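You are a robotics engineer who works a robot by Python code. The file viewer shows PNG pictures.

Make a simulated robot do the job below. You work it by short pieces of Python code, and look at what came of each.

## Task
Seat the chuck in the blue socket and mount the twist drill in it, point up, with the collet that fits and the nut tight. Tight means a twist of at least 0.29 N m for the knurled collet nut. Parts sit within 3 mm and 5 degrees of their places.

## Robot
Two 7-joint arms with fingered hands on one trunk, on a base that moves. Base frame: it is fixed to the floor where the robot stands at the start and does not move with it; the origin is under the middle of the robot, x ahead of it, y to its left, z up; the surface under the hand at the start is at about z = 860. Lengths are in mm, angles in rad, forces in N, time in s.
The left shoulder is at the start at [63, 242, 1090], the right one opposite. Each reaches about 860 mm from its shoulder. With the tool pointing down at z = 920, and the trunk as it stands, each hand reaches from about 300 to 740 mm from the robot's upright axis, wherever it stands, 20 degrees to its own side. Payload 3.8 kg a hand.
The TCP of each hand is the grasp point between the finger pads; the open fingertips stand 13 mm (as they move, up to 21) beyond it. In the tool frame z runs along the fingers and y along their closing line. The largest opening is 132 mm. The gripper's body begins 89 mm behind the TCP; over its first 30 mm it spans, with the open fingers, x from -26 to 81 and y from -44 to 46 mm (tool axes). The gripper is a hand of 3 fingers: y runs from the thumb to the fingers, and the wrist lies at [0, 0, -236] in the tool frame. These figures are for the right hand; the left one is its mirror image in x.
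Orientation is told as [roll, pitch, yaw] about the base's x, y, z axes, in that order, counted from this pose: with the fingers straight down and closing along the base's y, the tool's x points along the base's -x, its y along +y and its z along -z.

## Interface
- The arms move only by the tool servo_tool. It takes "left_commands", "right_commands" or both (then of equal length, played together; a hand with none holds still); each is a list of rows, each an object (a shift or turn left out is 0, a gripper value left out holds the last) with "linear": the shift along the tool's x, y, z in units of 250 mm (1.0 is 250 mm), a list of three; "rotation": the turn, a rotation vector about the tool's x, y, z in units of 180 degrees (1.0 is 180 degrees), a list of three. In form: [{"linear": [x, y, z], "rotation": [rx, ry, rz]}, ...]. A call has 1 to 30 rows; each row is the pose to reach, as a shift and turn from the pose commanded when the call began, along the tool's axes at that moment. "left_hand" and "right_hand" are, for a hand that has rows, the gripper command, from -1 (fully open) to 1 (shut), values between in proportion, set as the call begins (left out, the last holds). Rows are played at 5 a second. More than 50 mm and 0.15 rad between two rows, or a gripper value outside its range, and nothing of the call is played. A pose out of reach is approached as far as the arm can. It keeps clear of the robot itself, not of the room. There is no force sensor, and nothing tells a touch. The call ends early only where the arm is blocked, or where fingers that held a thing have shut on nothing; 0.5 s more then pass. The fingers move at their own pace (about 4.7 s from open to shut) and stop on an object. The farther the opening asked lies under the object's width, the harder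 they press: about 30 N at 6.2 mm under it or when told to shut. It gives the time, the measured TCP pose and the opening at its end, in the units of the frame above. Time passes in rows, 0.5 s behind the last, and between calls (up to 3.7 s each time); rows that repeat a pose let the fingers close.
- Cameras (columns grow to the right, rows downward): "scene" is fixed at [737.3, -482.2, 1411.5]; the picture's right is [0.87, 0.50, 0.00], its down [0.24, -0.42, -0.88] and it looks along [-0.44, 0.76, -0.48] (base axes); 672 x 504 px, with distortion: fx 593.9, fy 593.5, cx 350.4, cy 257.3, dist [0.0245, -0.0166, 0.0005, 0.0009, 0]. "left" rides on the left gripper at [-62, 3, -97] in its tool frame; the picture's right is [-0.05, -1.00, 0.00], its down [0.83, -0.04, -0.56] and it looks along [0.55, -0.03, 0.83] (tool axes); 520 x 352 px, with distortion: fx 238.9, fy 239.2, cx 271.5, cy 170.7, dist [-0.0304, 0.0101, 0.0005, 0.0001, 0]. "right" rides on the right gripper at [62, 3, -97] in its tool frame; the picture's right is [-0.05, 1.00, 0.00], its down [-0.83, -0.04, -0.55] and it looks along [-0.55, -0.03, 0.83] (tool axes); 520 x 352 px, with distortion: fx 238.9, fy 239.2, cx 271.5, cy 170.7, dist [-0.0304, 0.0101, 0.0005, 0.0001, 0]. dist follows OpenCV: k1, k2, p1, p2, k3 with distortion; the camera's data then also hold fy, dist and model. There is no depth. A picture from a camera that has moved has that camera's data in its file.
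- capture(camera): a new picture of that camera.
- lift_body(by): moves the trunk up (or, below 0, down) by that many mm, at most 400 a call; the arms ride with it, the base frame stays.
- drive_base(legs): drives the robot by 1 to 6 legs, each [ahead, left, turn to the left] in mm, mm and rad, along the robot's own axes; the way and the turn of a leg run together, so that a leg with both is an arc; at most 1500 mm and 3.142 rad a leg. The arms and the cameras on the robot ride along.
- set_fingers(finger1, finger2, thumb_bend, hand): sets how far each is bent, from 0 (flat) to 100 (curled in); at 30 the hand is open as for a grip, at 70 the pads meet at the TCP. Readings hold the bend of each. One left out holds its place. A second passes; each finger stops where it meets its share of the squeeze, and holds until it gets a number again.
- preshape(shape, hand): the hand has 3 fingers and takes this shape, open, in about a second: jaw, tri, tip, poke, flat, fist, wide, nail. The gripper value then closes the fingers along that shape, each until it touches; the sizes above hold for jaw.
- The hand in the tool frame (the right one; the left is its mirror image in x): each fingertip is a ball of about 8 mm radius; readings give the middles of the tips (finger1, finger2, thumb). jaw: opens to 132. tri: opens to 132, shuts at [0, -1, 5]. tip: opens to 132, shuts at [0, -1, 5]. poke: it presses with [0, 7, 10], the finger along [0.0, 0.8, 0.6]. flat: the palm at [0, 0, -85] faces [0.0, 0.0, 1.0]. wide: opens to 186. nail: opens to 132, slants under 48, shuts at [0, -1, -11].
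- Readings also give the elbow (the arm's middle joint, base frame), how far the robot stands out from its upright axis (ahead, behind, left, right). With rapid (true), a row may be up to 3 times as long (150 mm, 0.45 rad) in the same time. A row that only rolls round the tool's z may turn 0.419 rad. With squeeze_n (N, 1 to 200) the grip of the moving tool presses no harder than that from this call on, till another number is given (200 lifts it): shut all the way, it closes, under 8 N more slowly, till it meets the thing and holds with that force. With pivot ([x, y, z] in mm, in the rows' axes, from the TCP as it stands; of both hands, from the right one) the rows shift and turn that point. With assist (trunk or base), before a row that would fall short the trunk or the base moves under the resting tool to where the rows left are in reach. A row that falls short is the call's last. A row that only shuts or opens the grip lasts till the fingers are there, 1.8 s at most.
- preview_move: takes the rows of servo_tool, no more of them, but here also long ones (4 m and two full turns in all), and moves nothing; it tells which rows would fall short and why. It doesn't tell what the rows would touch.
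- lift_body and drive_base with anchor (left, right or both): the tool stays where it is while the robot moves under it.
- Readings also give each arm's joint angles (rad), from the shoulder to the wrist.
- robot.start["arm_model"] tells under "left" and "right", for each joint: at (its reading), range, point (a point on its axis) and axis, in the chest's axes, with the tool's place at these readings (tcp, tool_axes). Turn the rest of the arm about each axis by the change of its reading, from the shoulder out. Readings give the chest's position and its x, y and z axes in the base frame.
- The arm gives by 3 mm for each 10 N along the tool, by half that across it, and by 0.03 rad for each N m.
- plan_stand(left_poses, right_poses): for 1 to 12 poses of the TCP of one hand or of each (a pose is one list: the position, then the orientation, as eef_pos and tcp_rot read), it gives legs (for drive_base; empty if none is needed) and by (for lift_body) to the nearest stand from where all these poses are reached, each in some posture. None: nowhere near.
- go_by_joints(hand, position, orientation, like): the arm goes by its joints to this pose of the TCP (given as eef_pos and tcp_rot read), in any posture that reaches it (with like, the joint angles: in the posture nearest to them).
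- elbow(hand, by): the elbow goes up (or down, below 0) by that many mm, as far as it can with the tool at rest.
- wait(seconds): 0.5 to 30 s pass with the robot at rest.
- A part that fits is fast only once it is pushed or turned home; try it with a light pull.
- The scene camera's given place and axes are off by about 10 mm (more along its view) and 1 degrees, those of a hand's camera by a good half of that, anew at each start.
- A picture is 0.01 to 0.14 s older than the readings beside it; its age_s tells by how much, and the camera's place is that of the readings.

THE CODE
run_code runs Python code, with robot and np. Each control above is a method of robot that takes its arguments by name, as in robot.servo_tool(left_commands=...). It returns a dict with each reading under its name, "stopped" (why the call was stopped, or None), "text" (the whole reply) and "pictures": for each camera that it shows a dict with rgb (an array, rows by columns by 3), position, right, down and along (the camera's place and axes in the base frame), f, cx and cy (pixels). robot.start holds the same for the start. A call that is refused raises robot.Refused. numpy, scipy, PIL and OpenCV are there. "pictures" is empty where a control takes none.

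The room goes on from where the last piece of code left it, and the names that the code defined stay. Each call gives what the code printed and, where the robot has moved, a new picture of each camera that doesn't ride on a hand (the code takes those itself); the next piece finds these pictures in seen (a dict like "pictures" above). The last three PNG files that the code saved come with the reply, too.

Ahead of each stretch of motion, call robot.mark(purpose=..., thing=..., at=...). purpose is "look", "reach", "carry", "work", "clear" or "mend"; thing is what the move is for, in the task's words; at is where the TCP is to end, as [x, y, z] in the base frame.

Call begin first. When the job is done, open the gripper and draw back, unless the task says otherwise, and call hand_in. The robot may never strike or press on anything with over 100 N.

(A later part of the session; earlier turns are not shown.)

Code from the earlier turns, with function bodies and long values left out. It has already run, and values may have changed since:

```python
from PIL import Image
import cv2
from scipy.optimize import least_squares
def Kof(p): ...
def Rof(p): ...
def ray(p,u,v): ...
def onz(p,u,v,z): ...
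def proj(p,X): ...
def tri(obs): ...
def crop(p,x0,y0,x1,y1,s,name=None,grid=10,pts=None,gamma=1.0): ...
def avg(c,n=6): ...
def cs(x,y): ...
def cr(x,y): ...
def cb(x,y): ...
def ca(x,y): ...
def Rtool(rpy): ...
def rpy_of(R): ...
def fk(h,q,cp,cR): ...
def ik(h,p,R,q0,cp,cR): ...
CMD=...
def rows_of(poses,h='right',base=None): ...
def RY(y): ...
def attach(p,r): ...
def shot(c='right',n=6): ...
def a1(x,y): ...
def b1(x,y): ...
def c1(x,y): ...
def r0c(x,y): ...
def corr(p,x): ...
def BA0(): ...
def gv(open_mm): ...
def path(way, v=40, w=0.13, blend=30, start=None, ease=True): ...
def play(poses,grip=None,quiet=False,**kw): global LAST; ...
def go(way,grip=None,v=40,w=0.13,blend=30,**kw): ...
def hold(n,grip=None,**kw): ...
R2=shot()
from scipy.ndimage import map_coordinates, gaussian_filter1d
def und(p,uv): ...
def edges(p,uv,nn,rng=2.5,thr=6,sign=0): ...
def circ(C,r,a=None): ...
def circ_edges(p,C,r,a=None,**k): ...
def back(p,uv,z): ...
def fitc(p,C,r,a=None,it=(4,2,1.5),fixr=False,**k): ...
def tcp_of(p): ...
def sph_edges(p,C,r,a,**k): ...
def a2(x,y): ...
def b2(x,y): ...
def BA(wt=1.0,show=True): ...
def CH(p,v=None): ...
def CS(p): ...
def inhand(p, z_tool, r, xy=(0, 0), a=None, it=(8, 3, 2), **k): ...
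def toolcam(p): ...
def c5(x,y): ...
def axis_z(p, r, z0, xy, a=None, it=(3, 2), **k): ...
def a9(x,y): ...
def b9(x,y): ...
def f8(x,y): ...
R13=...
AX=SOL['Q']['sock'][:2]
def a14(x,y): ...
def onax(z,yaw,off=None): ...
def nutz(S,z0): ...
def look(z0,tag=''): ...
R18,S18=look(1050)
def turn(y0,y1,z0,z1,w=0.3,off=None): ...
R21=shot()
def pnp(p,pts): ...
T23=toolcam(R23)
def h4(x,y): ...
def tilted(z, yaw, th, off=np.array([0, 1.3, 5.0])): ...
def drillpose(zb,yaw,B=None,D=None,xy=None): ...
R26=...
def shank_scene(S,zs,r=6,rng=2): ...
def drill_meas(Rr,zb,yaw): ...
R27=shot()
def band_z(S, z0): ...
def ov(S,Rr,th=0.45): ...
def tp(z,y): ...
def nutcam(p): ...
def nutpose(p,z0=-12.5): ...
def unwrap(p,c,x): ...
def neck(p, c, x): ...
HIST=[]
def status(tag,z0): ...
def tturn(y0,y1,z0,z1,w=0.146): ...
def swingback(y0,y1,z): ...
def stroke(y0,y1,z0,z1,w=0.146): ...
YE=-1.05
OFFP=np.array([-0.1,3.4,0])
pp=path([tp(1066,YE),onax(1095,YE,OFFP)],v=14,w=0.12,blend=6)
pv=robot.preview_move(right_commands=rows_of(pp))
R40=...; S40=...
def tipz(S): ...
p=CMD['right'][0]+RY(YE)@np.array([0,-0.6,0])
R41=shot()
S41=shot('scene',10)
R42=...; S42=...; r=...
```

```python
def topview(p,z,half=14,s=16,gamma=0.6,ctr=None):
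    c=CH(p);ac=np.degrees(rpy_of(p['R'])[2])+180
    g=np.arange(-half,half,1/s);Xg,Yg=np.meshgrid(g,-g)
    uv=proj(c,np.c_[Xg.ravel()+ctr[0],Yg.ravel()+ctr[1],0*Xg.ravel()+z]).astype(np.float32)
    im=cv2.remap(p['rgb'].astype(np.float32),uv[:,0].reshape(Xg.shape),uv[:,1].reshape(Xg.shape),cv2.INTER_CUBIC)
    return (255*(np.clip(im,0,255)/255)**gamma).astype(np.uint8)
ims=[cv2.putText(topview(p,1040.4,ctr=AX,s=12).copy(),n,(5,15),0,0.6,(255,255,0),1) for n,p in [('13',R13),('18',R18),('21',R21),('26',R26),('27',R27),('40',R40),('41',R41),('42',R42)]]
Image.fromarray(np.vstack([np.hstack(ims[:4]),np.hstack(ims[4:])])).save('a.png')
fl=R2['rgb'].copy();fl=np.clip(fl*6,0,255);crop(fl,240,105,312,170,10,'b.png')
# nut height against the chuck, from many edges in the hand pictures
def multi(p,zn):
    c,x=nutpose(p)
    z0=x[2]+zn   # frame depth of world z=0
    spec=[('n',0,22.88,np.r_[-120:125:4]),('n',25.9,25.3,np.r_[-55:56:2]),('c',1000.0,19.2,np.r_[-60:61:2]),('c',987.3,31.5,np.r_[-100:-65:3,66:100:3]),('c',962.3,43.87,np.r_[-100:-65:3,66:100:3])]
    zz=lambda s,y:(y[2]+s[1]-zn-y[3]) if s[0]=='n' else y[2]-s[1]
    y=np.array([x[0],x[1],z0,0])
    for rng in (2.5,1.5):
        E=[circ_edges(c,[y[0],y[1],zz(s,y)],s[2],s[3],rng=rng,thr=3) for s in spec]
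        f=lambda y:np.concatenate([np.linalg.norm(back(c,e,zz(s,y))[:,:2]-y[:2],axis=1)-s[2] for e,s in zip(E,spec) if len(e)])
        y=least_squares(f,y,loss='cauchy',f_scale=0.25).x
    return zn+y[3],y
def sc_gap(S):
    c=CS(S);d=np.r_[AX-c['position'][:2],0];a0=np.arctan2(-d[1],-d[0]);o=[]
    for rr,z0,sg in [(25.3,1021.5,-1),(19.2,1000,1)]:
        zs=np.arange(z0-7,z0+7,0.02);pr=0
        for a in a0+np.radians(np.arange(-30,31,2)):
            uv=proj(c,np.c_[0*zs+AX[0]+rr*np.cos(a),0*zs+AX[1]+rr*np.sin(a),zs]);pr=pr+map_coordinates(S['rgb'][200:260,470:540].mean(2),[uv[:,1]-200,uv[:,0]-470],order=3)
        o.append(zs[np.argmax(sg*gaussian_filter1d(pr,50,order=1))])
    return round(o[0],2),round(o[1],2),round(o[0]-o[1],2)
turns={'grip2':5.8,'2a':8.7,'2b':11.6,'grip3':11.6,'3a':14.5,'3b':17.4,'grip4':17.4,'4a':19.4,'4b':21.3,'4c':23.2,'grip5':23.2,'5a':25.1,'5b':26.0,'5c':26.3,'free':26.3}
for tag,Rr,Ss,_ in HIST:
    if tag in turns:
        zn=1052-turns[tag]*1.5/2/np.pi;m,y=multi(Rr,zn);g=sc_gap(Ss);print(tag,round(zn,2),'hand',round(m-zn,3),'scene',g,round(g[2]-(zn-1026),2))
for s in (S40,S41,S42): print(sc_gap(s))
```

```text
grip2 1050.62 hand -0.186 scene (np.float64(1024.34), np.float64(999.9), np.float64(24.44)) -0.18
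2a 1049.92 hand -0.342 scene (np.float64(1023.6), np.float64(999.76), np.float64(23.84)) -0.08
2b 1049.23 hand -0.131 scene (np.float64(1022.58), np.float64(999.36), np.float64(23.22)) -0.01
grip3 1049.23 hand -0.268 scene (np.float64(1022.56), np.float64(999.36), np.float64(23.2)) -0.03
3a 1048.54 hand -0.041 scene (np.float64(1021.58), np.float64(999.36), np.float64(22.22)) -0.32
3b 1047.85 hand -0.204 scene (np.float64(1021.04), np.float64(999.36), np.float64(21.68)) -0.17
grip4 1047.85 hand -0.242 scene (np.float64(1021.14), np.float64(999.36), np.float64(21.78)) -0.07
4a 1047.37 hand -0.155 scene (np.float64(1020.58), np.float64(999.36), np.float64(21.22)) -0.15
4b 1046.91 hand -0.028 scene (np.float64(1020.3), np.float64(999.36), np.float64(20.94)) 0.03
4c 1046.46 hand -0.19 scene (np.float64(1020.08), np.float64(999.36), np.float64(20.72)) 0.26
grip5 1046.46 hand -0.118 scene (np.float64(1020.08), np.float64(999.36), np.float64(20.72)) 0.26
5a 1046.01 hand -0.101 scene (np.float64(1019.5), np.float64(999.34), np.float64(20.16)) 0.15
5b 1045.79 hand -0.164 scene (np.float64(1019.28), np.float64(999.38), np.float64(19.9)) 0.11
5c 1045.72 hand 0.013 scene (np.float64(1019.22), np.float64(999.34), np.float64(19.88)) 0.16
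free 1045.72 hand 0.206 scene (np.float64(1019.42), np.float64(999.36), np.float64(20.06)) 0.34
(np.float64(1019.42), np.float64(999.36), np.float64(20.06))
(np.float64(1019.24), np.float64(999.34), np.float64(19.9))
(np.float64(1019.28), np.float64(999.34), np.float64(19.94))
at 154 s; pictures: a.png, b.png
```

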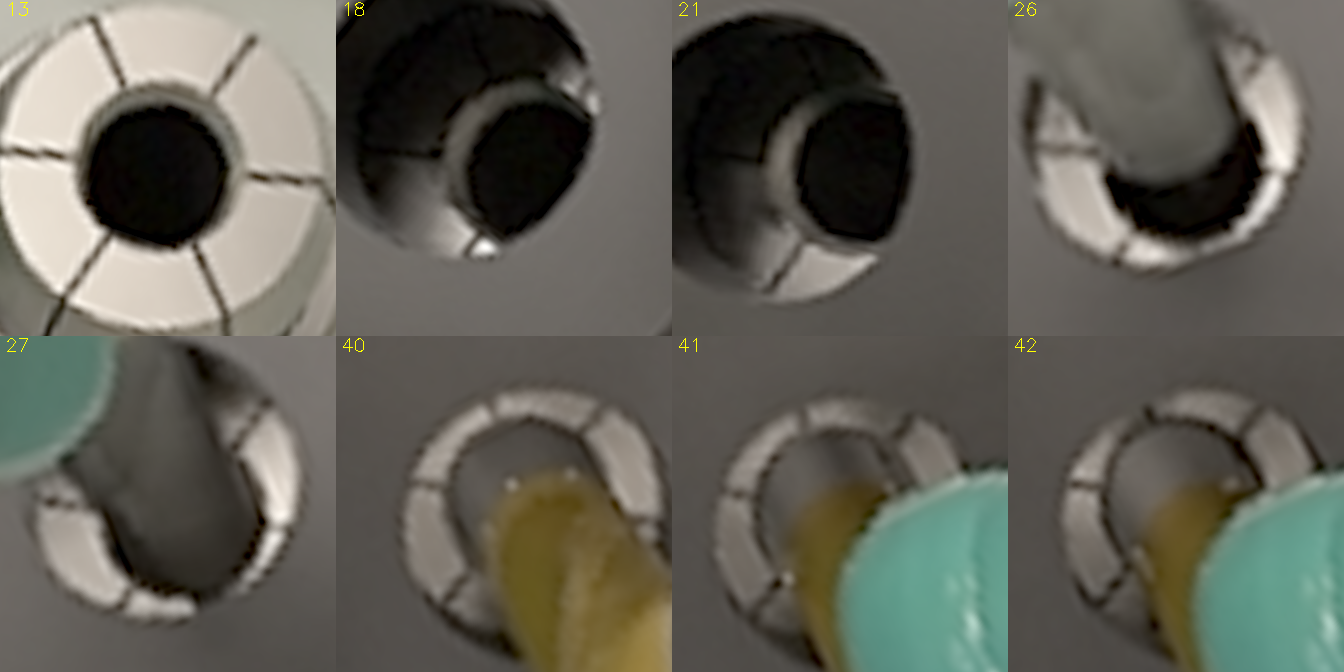

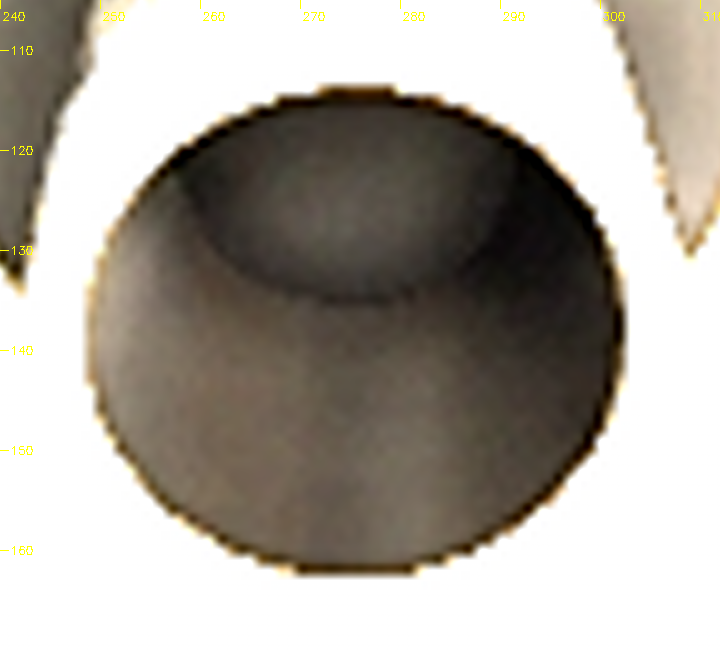

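```python
def unwrap_w(p,zn=1045.8):
    c=CH(p);ac=np.degrees(rpy_of(p['R'])[2])+180
    f=fitc(c,np.r_[AX,962.3],43.87,a=ac+np.r_[-110:115:5],it=(5,2,1.5),fixr=True,thr=3)
    f=fitc(c,np.r_[f[0][:2],zn-25.9],25.3,a=ac+np.r_[-60:61:3],it=(3,2,1.5),fixr=True,thr=2)
    a=np.radians(np.arange(60,180,0.125));z=np.arange(0,28,0.25);A,Z=np.meshgrid(a,z)
    uv=proj(c,np.c_[f[0][0]+25.5*np.cos(A).ravel(),f[0][1]+25.5*np.sin(A).ravel(),zn-Z.ravel()])
    g=map_coordinates(p['rgb'].mean(2),[uv[:,1],uv[:,0]],order=3).reshape(A.shape)
    g=g/(gaussian_filter1d(g,40,axis=1)+3);return np.clip(128+(g-0.95)*400,0,255).astype(np.uint8)
H={h[0]:h for h in HIST}
Image.fromarray(np.vstack([cv2.putText(unwrap_w(p).copy(),n,(5,15),0,0.5,255,1) for n,p in [('5b',H['5b'][1]),('5c',H['5c'][1]),('free',H['free'][1]),('40',R40),('41',R41),('42',R42)]])).save('a.png')
def dif(a,b):
    A=a['rgb'];B=b['rgb']*A[255:300,480:520].mean()/b['rgb'][255:300,480:520].mean()
    return crop(np.clip(128+4*(B-A),0,255),478,190,538,270,7,grid=0)
Image.fromarray(np.hstack([dif(H['5c'][2],H['free'][2]),dif(H['free'][2],S40),dif(S40,S41)])).save('b.png')
```

```text
at 154 s; pictures: a.png, b.png
```

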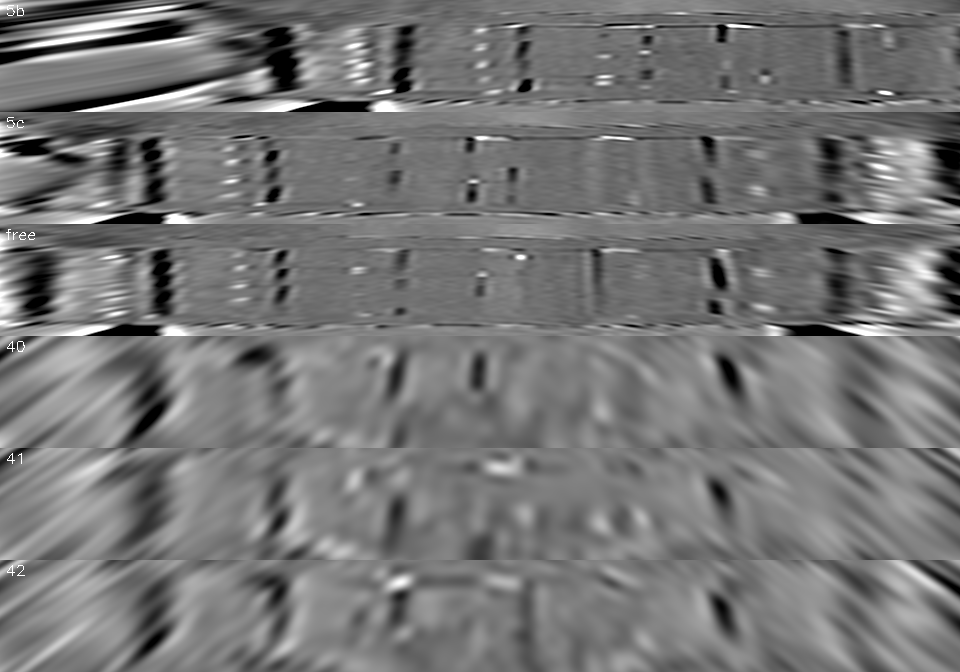

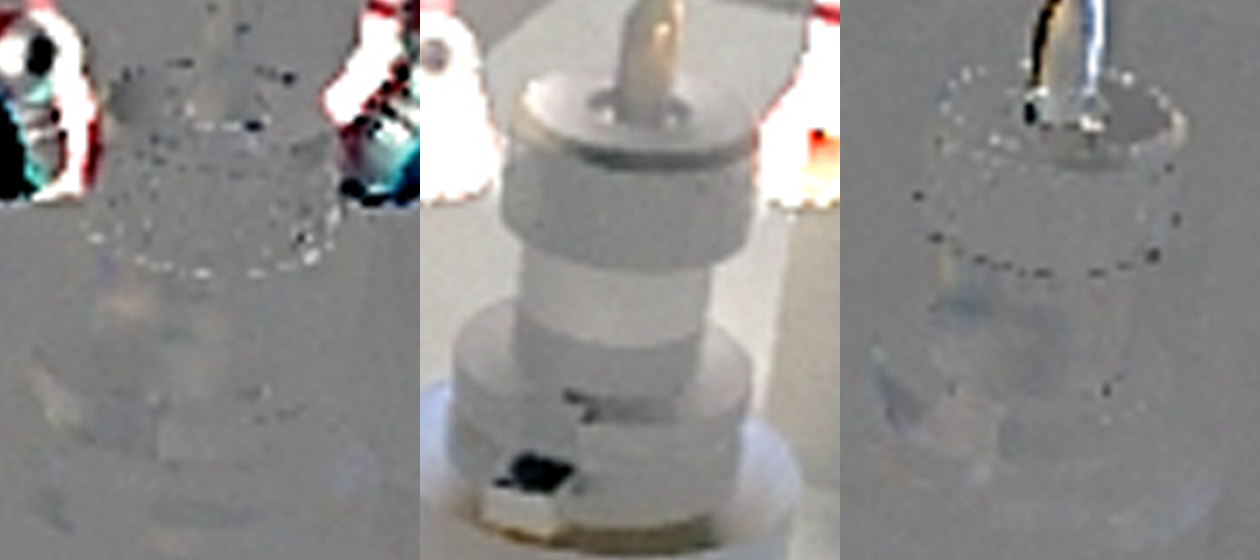

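```python
robot.mark(purpose='work',thing='twist drill',at=list(p+[0,0,-5.5]))
r=play([(p+[0,0,d],RY(YE)) for d in (0.5,-2,-4,-5.5)])
R43=shot();S43=shot('scene',10)
print('pressed',tipz(S43),sc_gap(S43))
Image.fromarray(np.hstack([crop(s,200,40,360,290,4,gamma=0.7) for s in (R41,R43)])).save('b.png')
Image.fromarray(np.hstack([crop(s,475,125,555,275,6,gamma=0.7) for s in (S41,S43)])).save('a.png')
```

```text
t 154.8 n 4 pos [538.3, 335.5, 1089.2] rot [0.003, -0.004, -1.044] err [ 0.9 -0.4 -0.3] [-0.002 -0.005  0.006] gap 2.4 stop None 
   tips [[12.0, 5.5, 4.3], [-12.2, 5.9, 4.0], [-0.6, -8.7, 3.1]] q [2.484, 1.267, -1.513, 1.885, 2.131, -1.672, 0.627]
pressed 1139.8 (np.float64(1019.24), np.float64(999.36), np.float64(19.88))
at 155 s; pictures: scene, b.png, a.png
```

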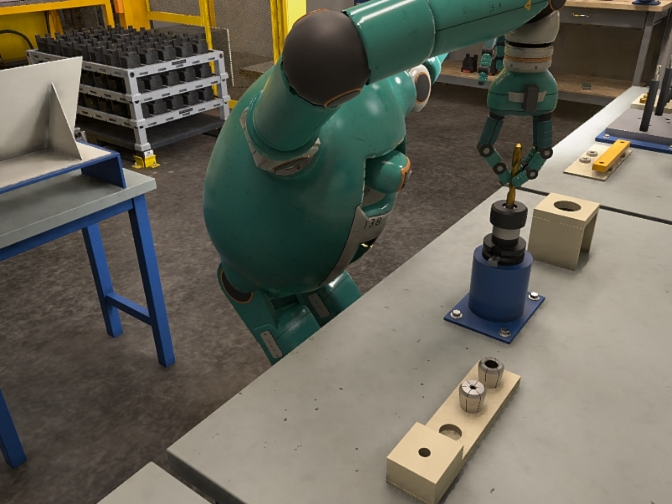

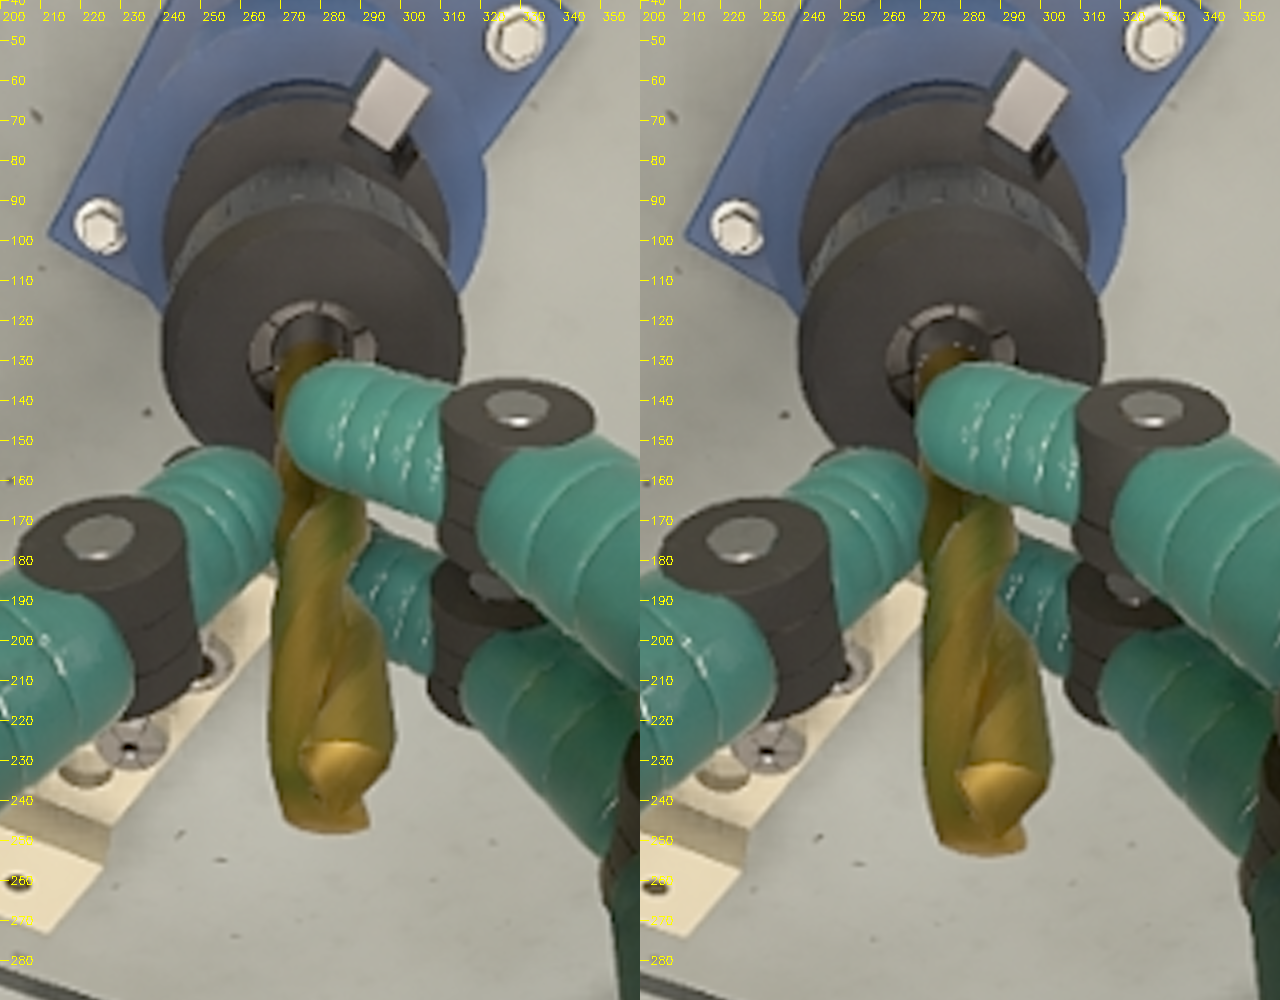

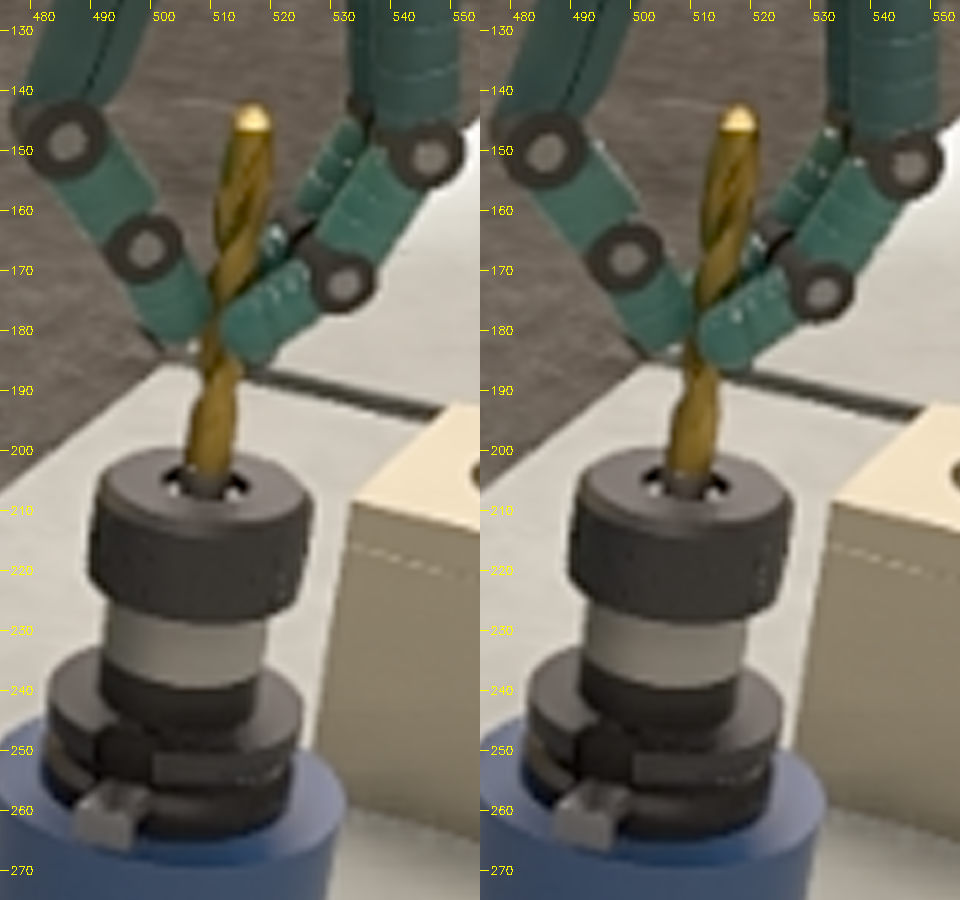

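```python
robot.mark(purpose='mend',thing='collet nut',at=list(tp(1034.7,YE)[0]))
cur=(p+[0,0,-2],RY(YE))
pp=[cur]*3+path([tp(1068,YE)],v=10,w=0.1,start=cur)
pp+=path([tp(1034.7,YE)],v=9,start=pp[-1])
pv=robot.preview_move(right_commands=rows_of(pp));print(len(pp),pv['text'])
r=play(pp,grip=gv(59),squeeze_n=30)
x=status('open6',1045.8);print(sc_gap(HIST[-1][2]),tipz(HIST[-1][2]),tipz(H['free'][2]))
```

```text
16 every row is in reach
right fingertips at the last pose, as now bent (base frame): [[540.0, 349.0, 1028.0], [551.0, 330.0, 1038.0], [532.0, 333.0, 1034.0]]
t 158.4 n 16 pos [538.5, 337.5, 1036.6] rot [-0.003, -0.45, -1.046] err [-0.5 -1.7 -2.6] [-0.001  0.002  0.003] gap 59.0 stop None 
   tips [[11.9, 38.1, 5.5], [-12.1, 36.8, 5.0], [0.7, -38.7, 4.3]] q [2.529, 1.049, -1.648, 2.082, 1.843, -1.73, 0.932]
open6 scene (array([ 540.11,  337.09, 1045.76]), np.float64(10.33)) in hand [  0.307   0.505 -12.143] neck 46.5
(np.float64(1019.42), np.float64(999.36), np.float64(20.06)) 1139.5 1139.45
at 158 s; pictures: scene, c.png, a.png
```

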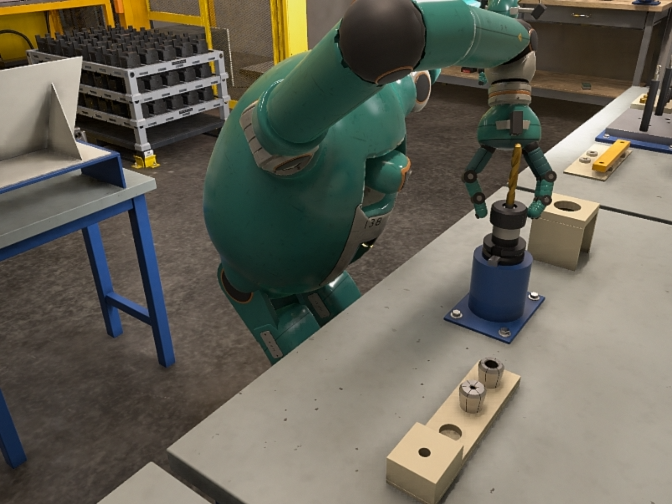

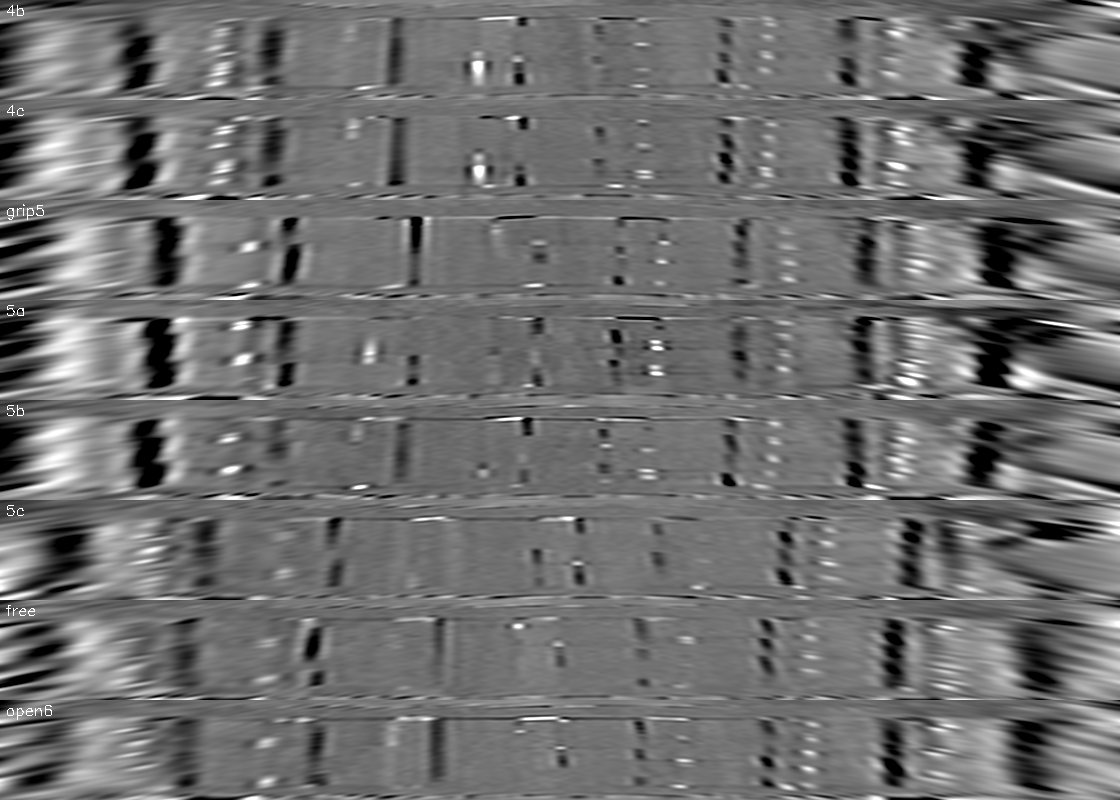

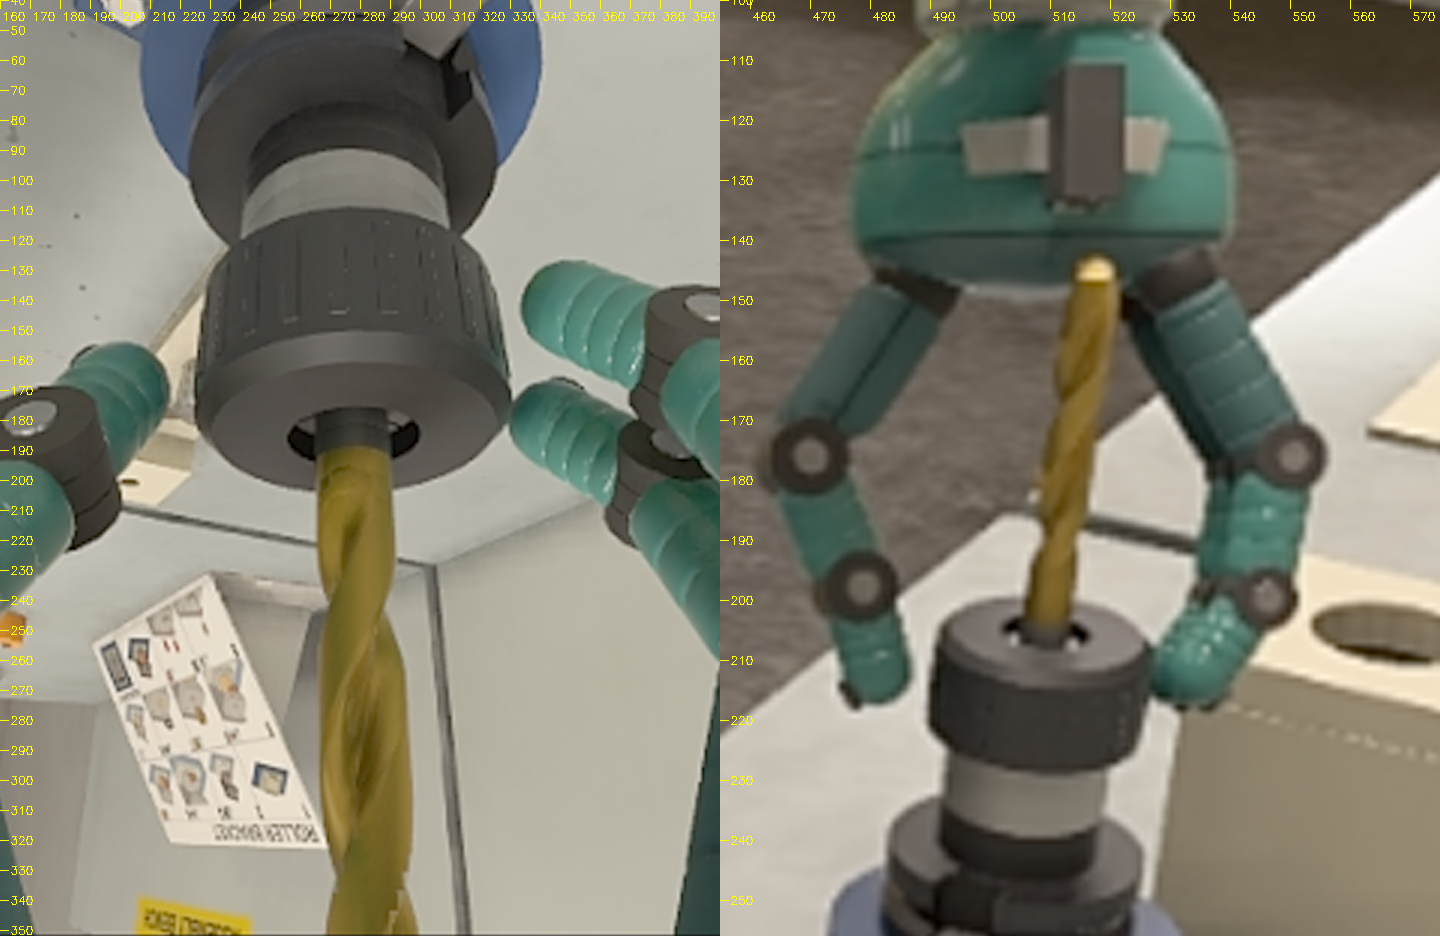

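```python
robot.mark(purpose='work',thing='collet nut',at=list(tp(1034.7,YE-0.12)[0]))
r=hold(1,grip=1.0,squeeze_n=30)
x=status('grip6',1045.8);print(sc_gap(HIST[-1][2]))
r=play([tp(1034.7,YE-d) for d in (0.04,0.08,0.12)])
x=status('6a',1045.8);print(sc_gap(HIST[-1][2]))
Image.fromarray(np.vstack([cv2.putText(unwrap_w(h[1]).copy(),h[0],(5,15),0,0.5,255,1) for h in HIST[-5:]])).save('b.png')
```

```text
t 159.6 n 1 pos [538.7, 337.3, 1036.1] rot [-0.003, -0.448, -1.044] err [-0.3 -1.9 -3.1] [0.    0.003 0.005] gap 44.3 stop None 
   tips [[12.5, 30.9, 4.9], [-11.6, 30.0, 5.7], [0.2, -28.3, 3.0]] q [2.529, 1.051, -1.648, 2.084, 1.841, -1.728, 0.932]
grip6 scene (array([ 540.06,  337.08, 1045.62]), np.float64(10.41)) in hand [  0.719   0.467 -12.506] neck 46.15
(np.float64(1019.24), np.float64(999.36), np.float64(19.88))
t 160.5 n 3 pos [540.1, 338.2, 1036.7] rot [-0.003, -0.447, -1.145] err [ 1.  -1.2 -2.5] [0.002 0.004 0.024] gap 44.0 stop None 
   tips [[12.5, 30.0, 4.6], [-12.7, 29.3, 5.5], [0.3, -30.4, 3.8]] q [2.546, 1.03, -1.679, 2.04, 1.878, -1.735, 0.998]
6a scene (array([ 540.1 ,  337.09, 1045.59]), np.float64(10.43)) in hand [  1.531   0.119 -12.478] neck 46.15
(np.float64(1019.22), np.float64(999.36), np.float64(19.86))
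at 161 s; pictures: scene, c.png, a.png, b.png
```

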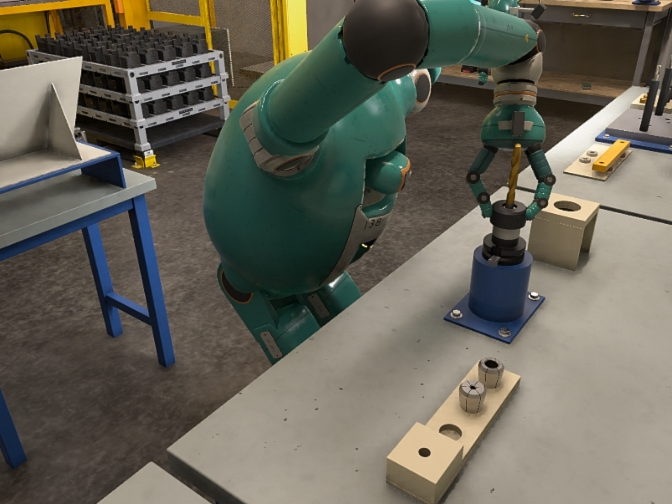

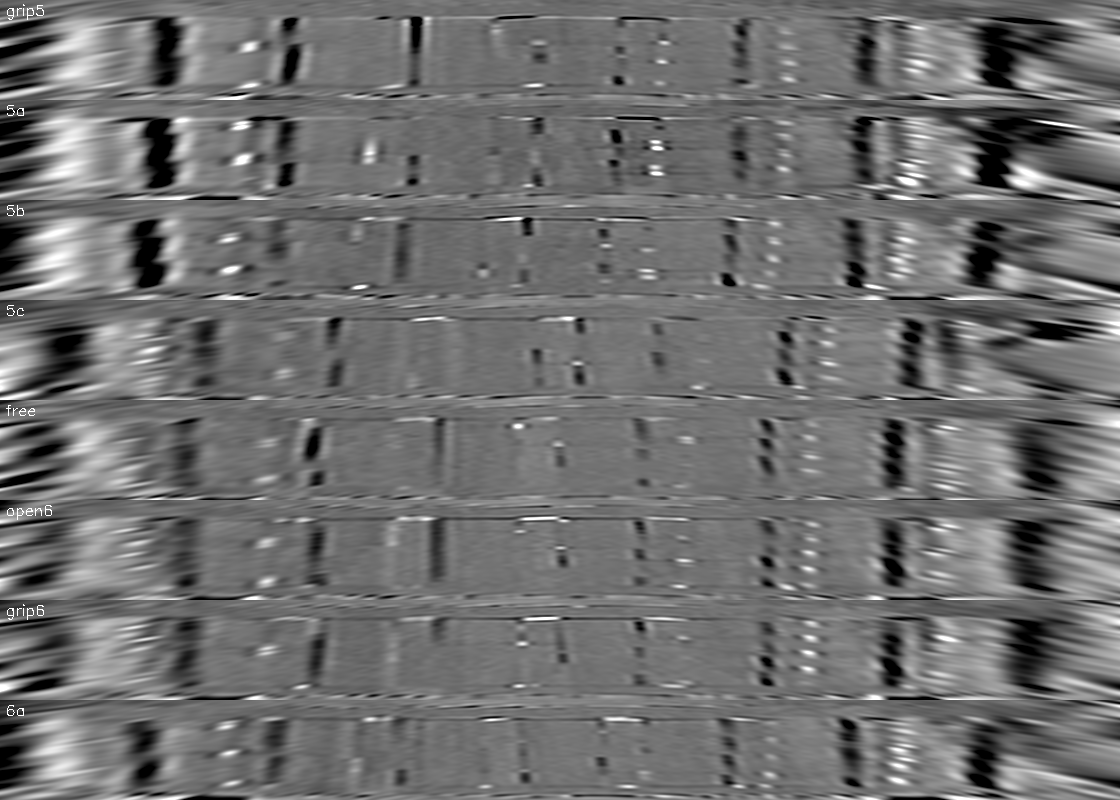

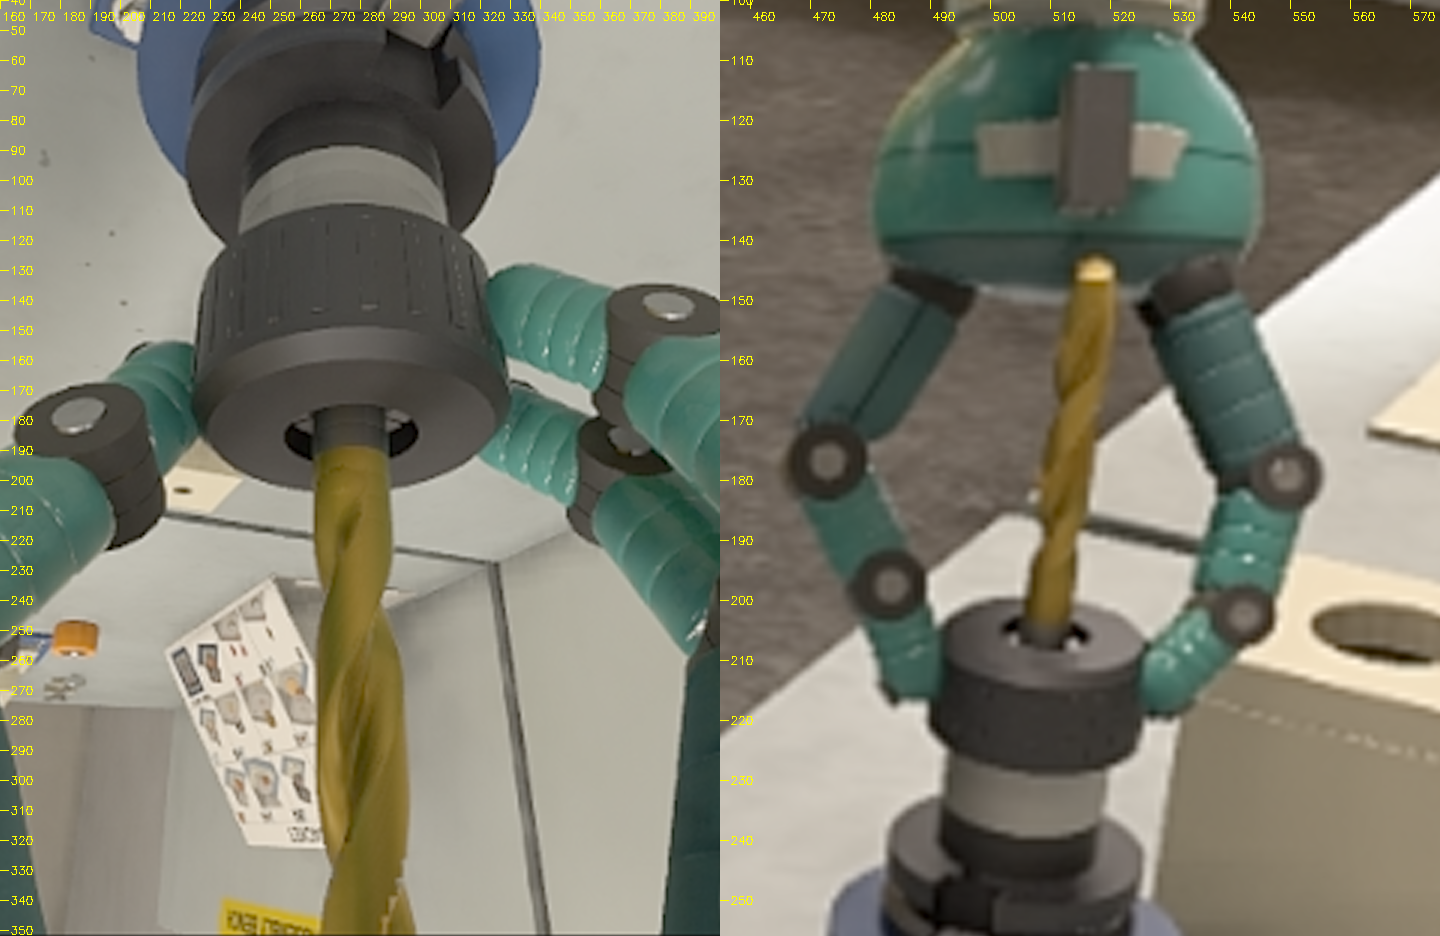

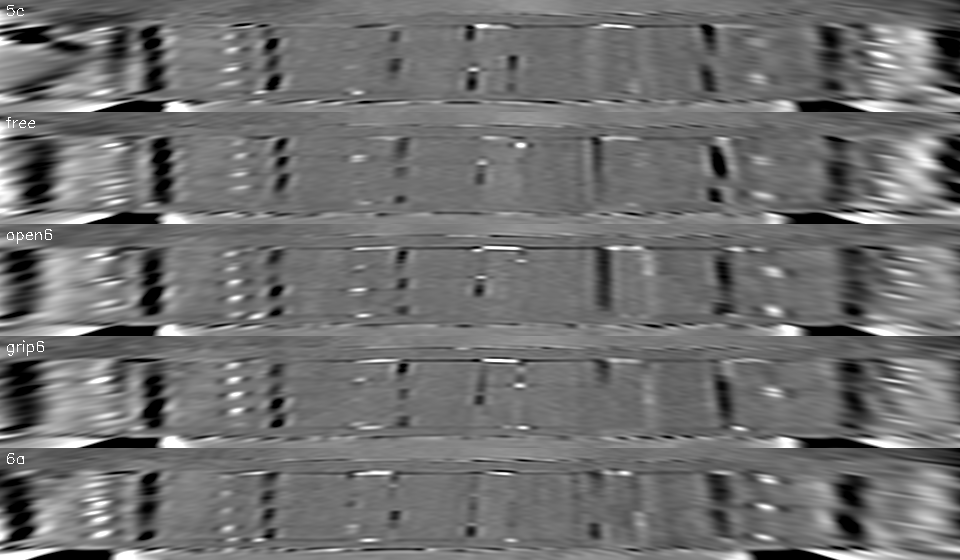

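```python
cur=tuple(CMD['right'])
robot.mark(purpose='clear',thing='collet nut',at=[440,450,1195])
pp=[cur]*3+path([(cur[0]-cur[1][:,2]*140,cur[1]),([440,450,1195],cur[1])],v=28,blend=25)
pv=robot.preview_move(right_commands=rows_of(pp));print(len(pp),pv['text'])
if 'every row' in pv['text']:
    r=play(pp,grip=-1.0)
    SF=shot('scene',12);RF=shot()
    print('nut',nutz(SF,1045.8),sc_gap(SF),'tip',tipz(SF))
    o,l=shank_scene(SF,np.r_[1055:1132:6]);print(o)
    Image.fromarray(np.hstack([crop(SF,440,125,570,345,5,gamma=0.75),crop(SF,380,284,530,504,5,gamma=0.9)])).save('a.png')
    crop(RF,0,0,520,352,2.5,'b.png',grid=0,gamma=0.8,pts=proj(CH(RF),[np.r_[AX,z] for z in range(1050,1141,10)]))
```

```text
13 every row is in reach
right fingertips at the last pose, as now bent (base frame): [[465.0, 469.0, 1183.0], [472.0, 448.0, 1193.0], [414.0, 436.0, 1189.0]]
t 164.9 n 13 pos [442.6, 451.9, 1192.2] rot [-0.002, -0.449, -1.17] err [ 2.6  1.9 -2.8] [ 0.     0.002 -0.001] gap 131.5 stop None 
   tips [[12.2, 74.7, 5.8], [-11.9, 74.1, 4.8], [0.1, -75.0, 4.1]] q [2.883, 0.737, -1.503, 1.705, 2.292, -1.984, 1.114]
nut (array([ 540.08,  337.08, 1045.78]), np.float64(10.33)) (np.float64(1019.42), np.float64(999.36), np.float64(20.06)) tip 1139.4
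[[1055.      -0.843   11.438]
 [1061.      -0.56    11.44 ]
 [1067.      -0.349    9.628]
 [1073.       0.209   10.471]
 [1079.      -0.623   12.139]
 [1085.      -0.483   10.757]
 [1091.      -0.825   12.   ]
 [1097.       0.274   13.645]
 [1109.      -0.544   12.272]
 [1121.       0.676    9.568]
 [1127.      -0.538   11.192]]
at 165 s; pictures: scene, a.png, b.png
```

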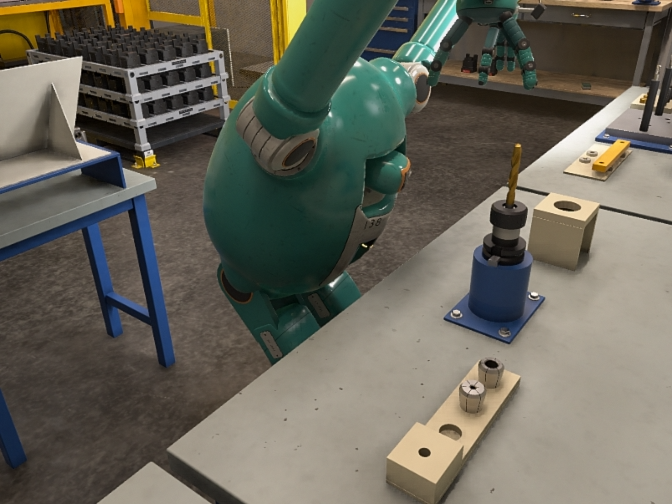

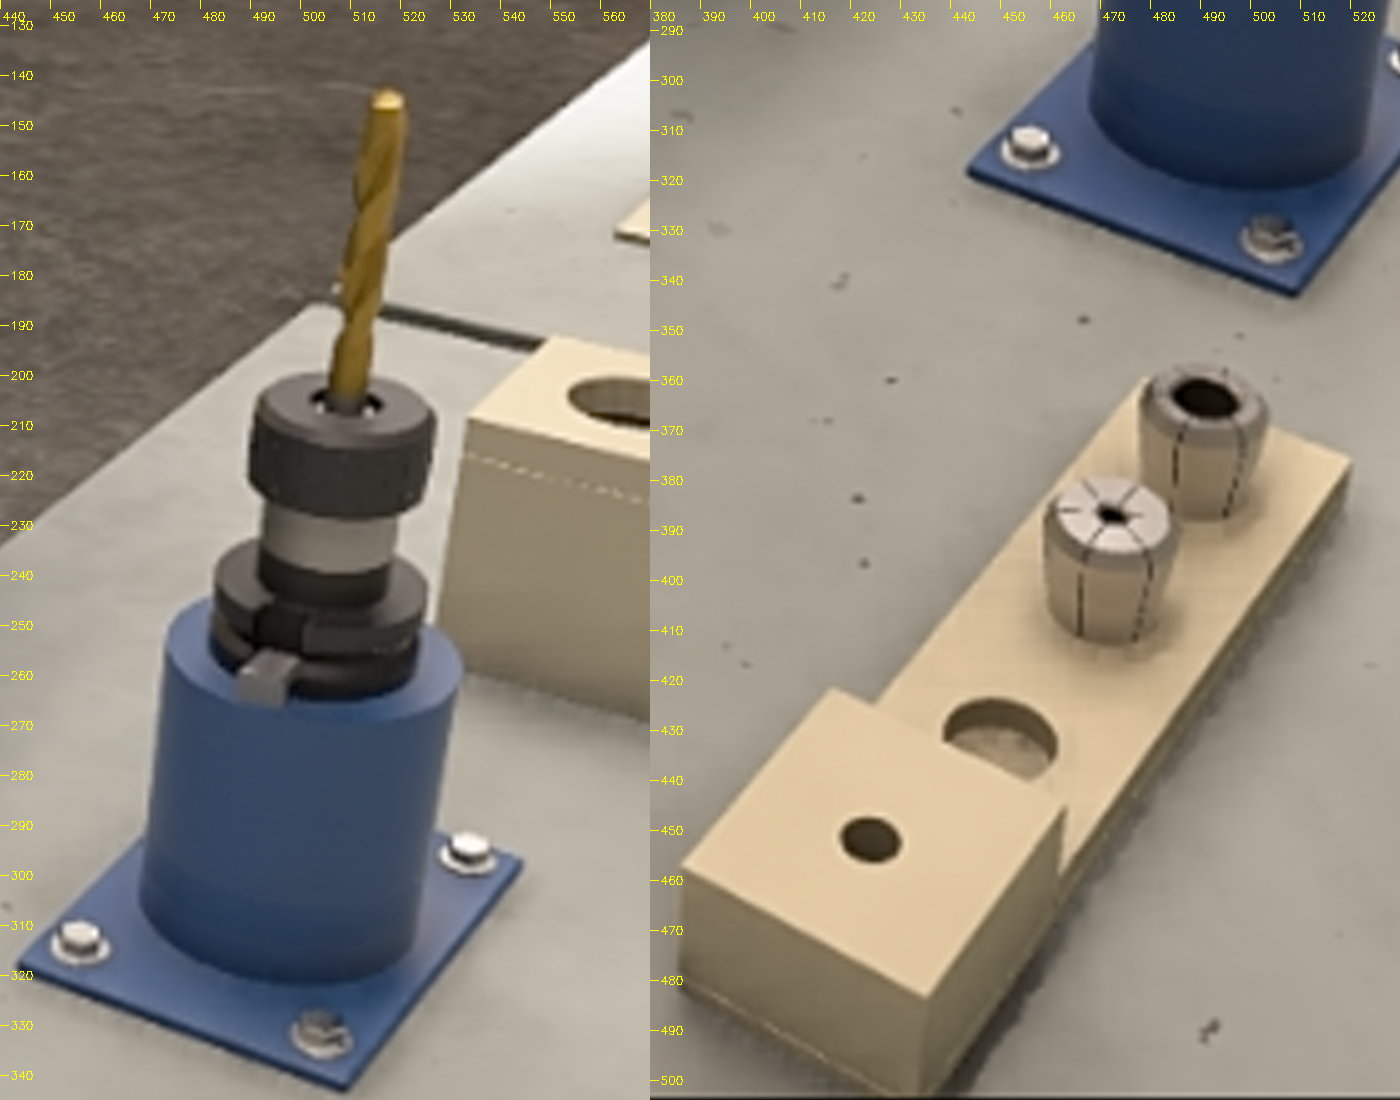

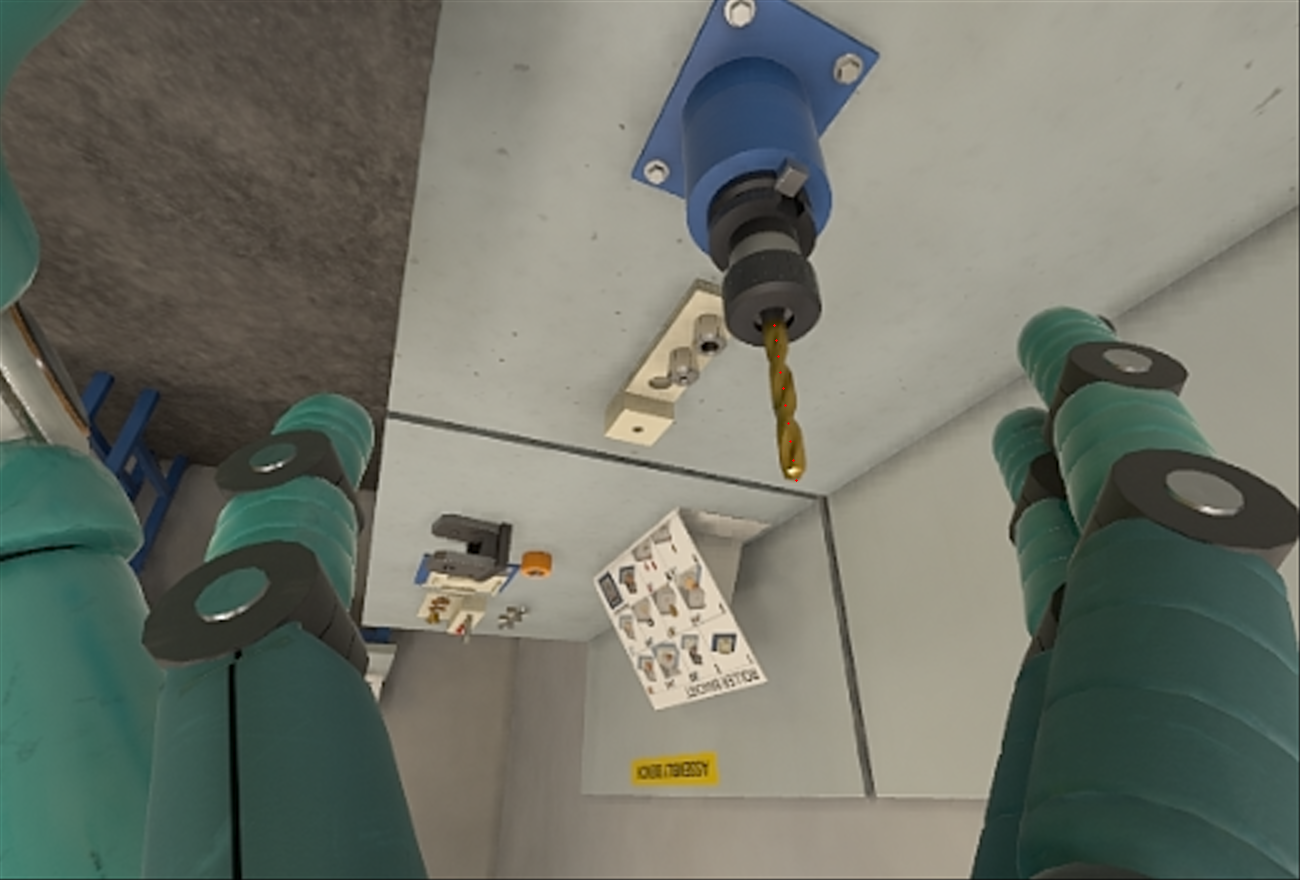

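Request:
hand_in()

```text
Handed in.
```

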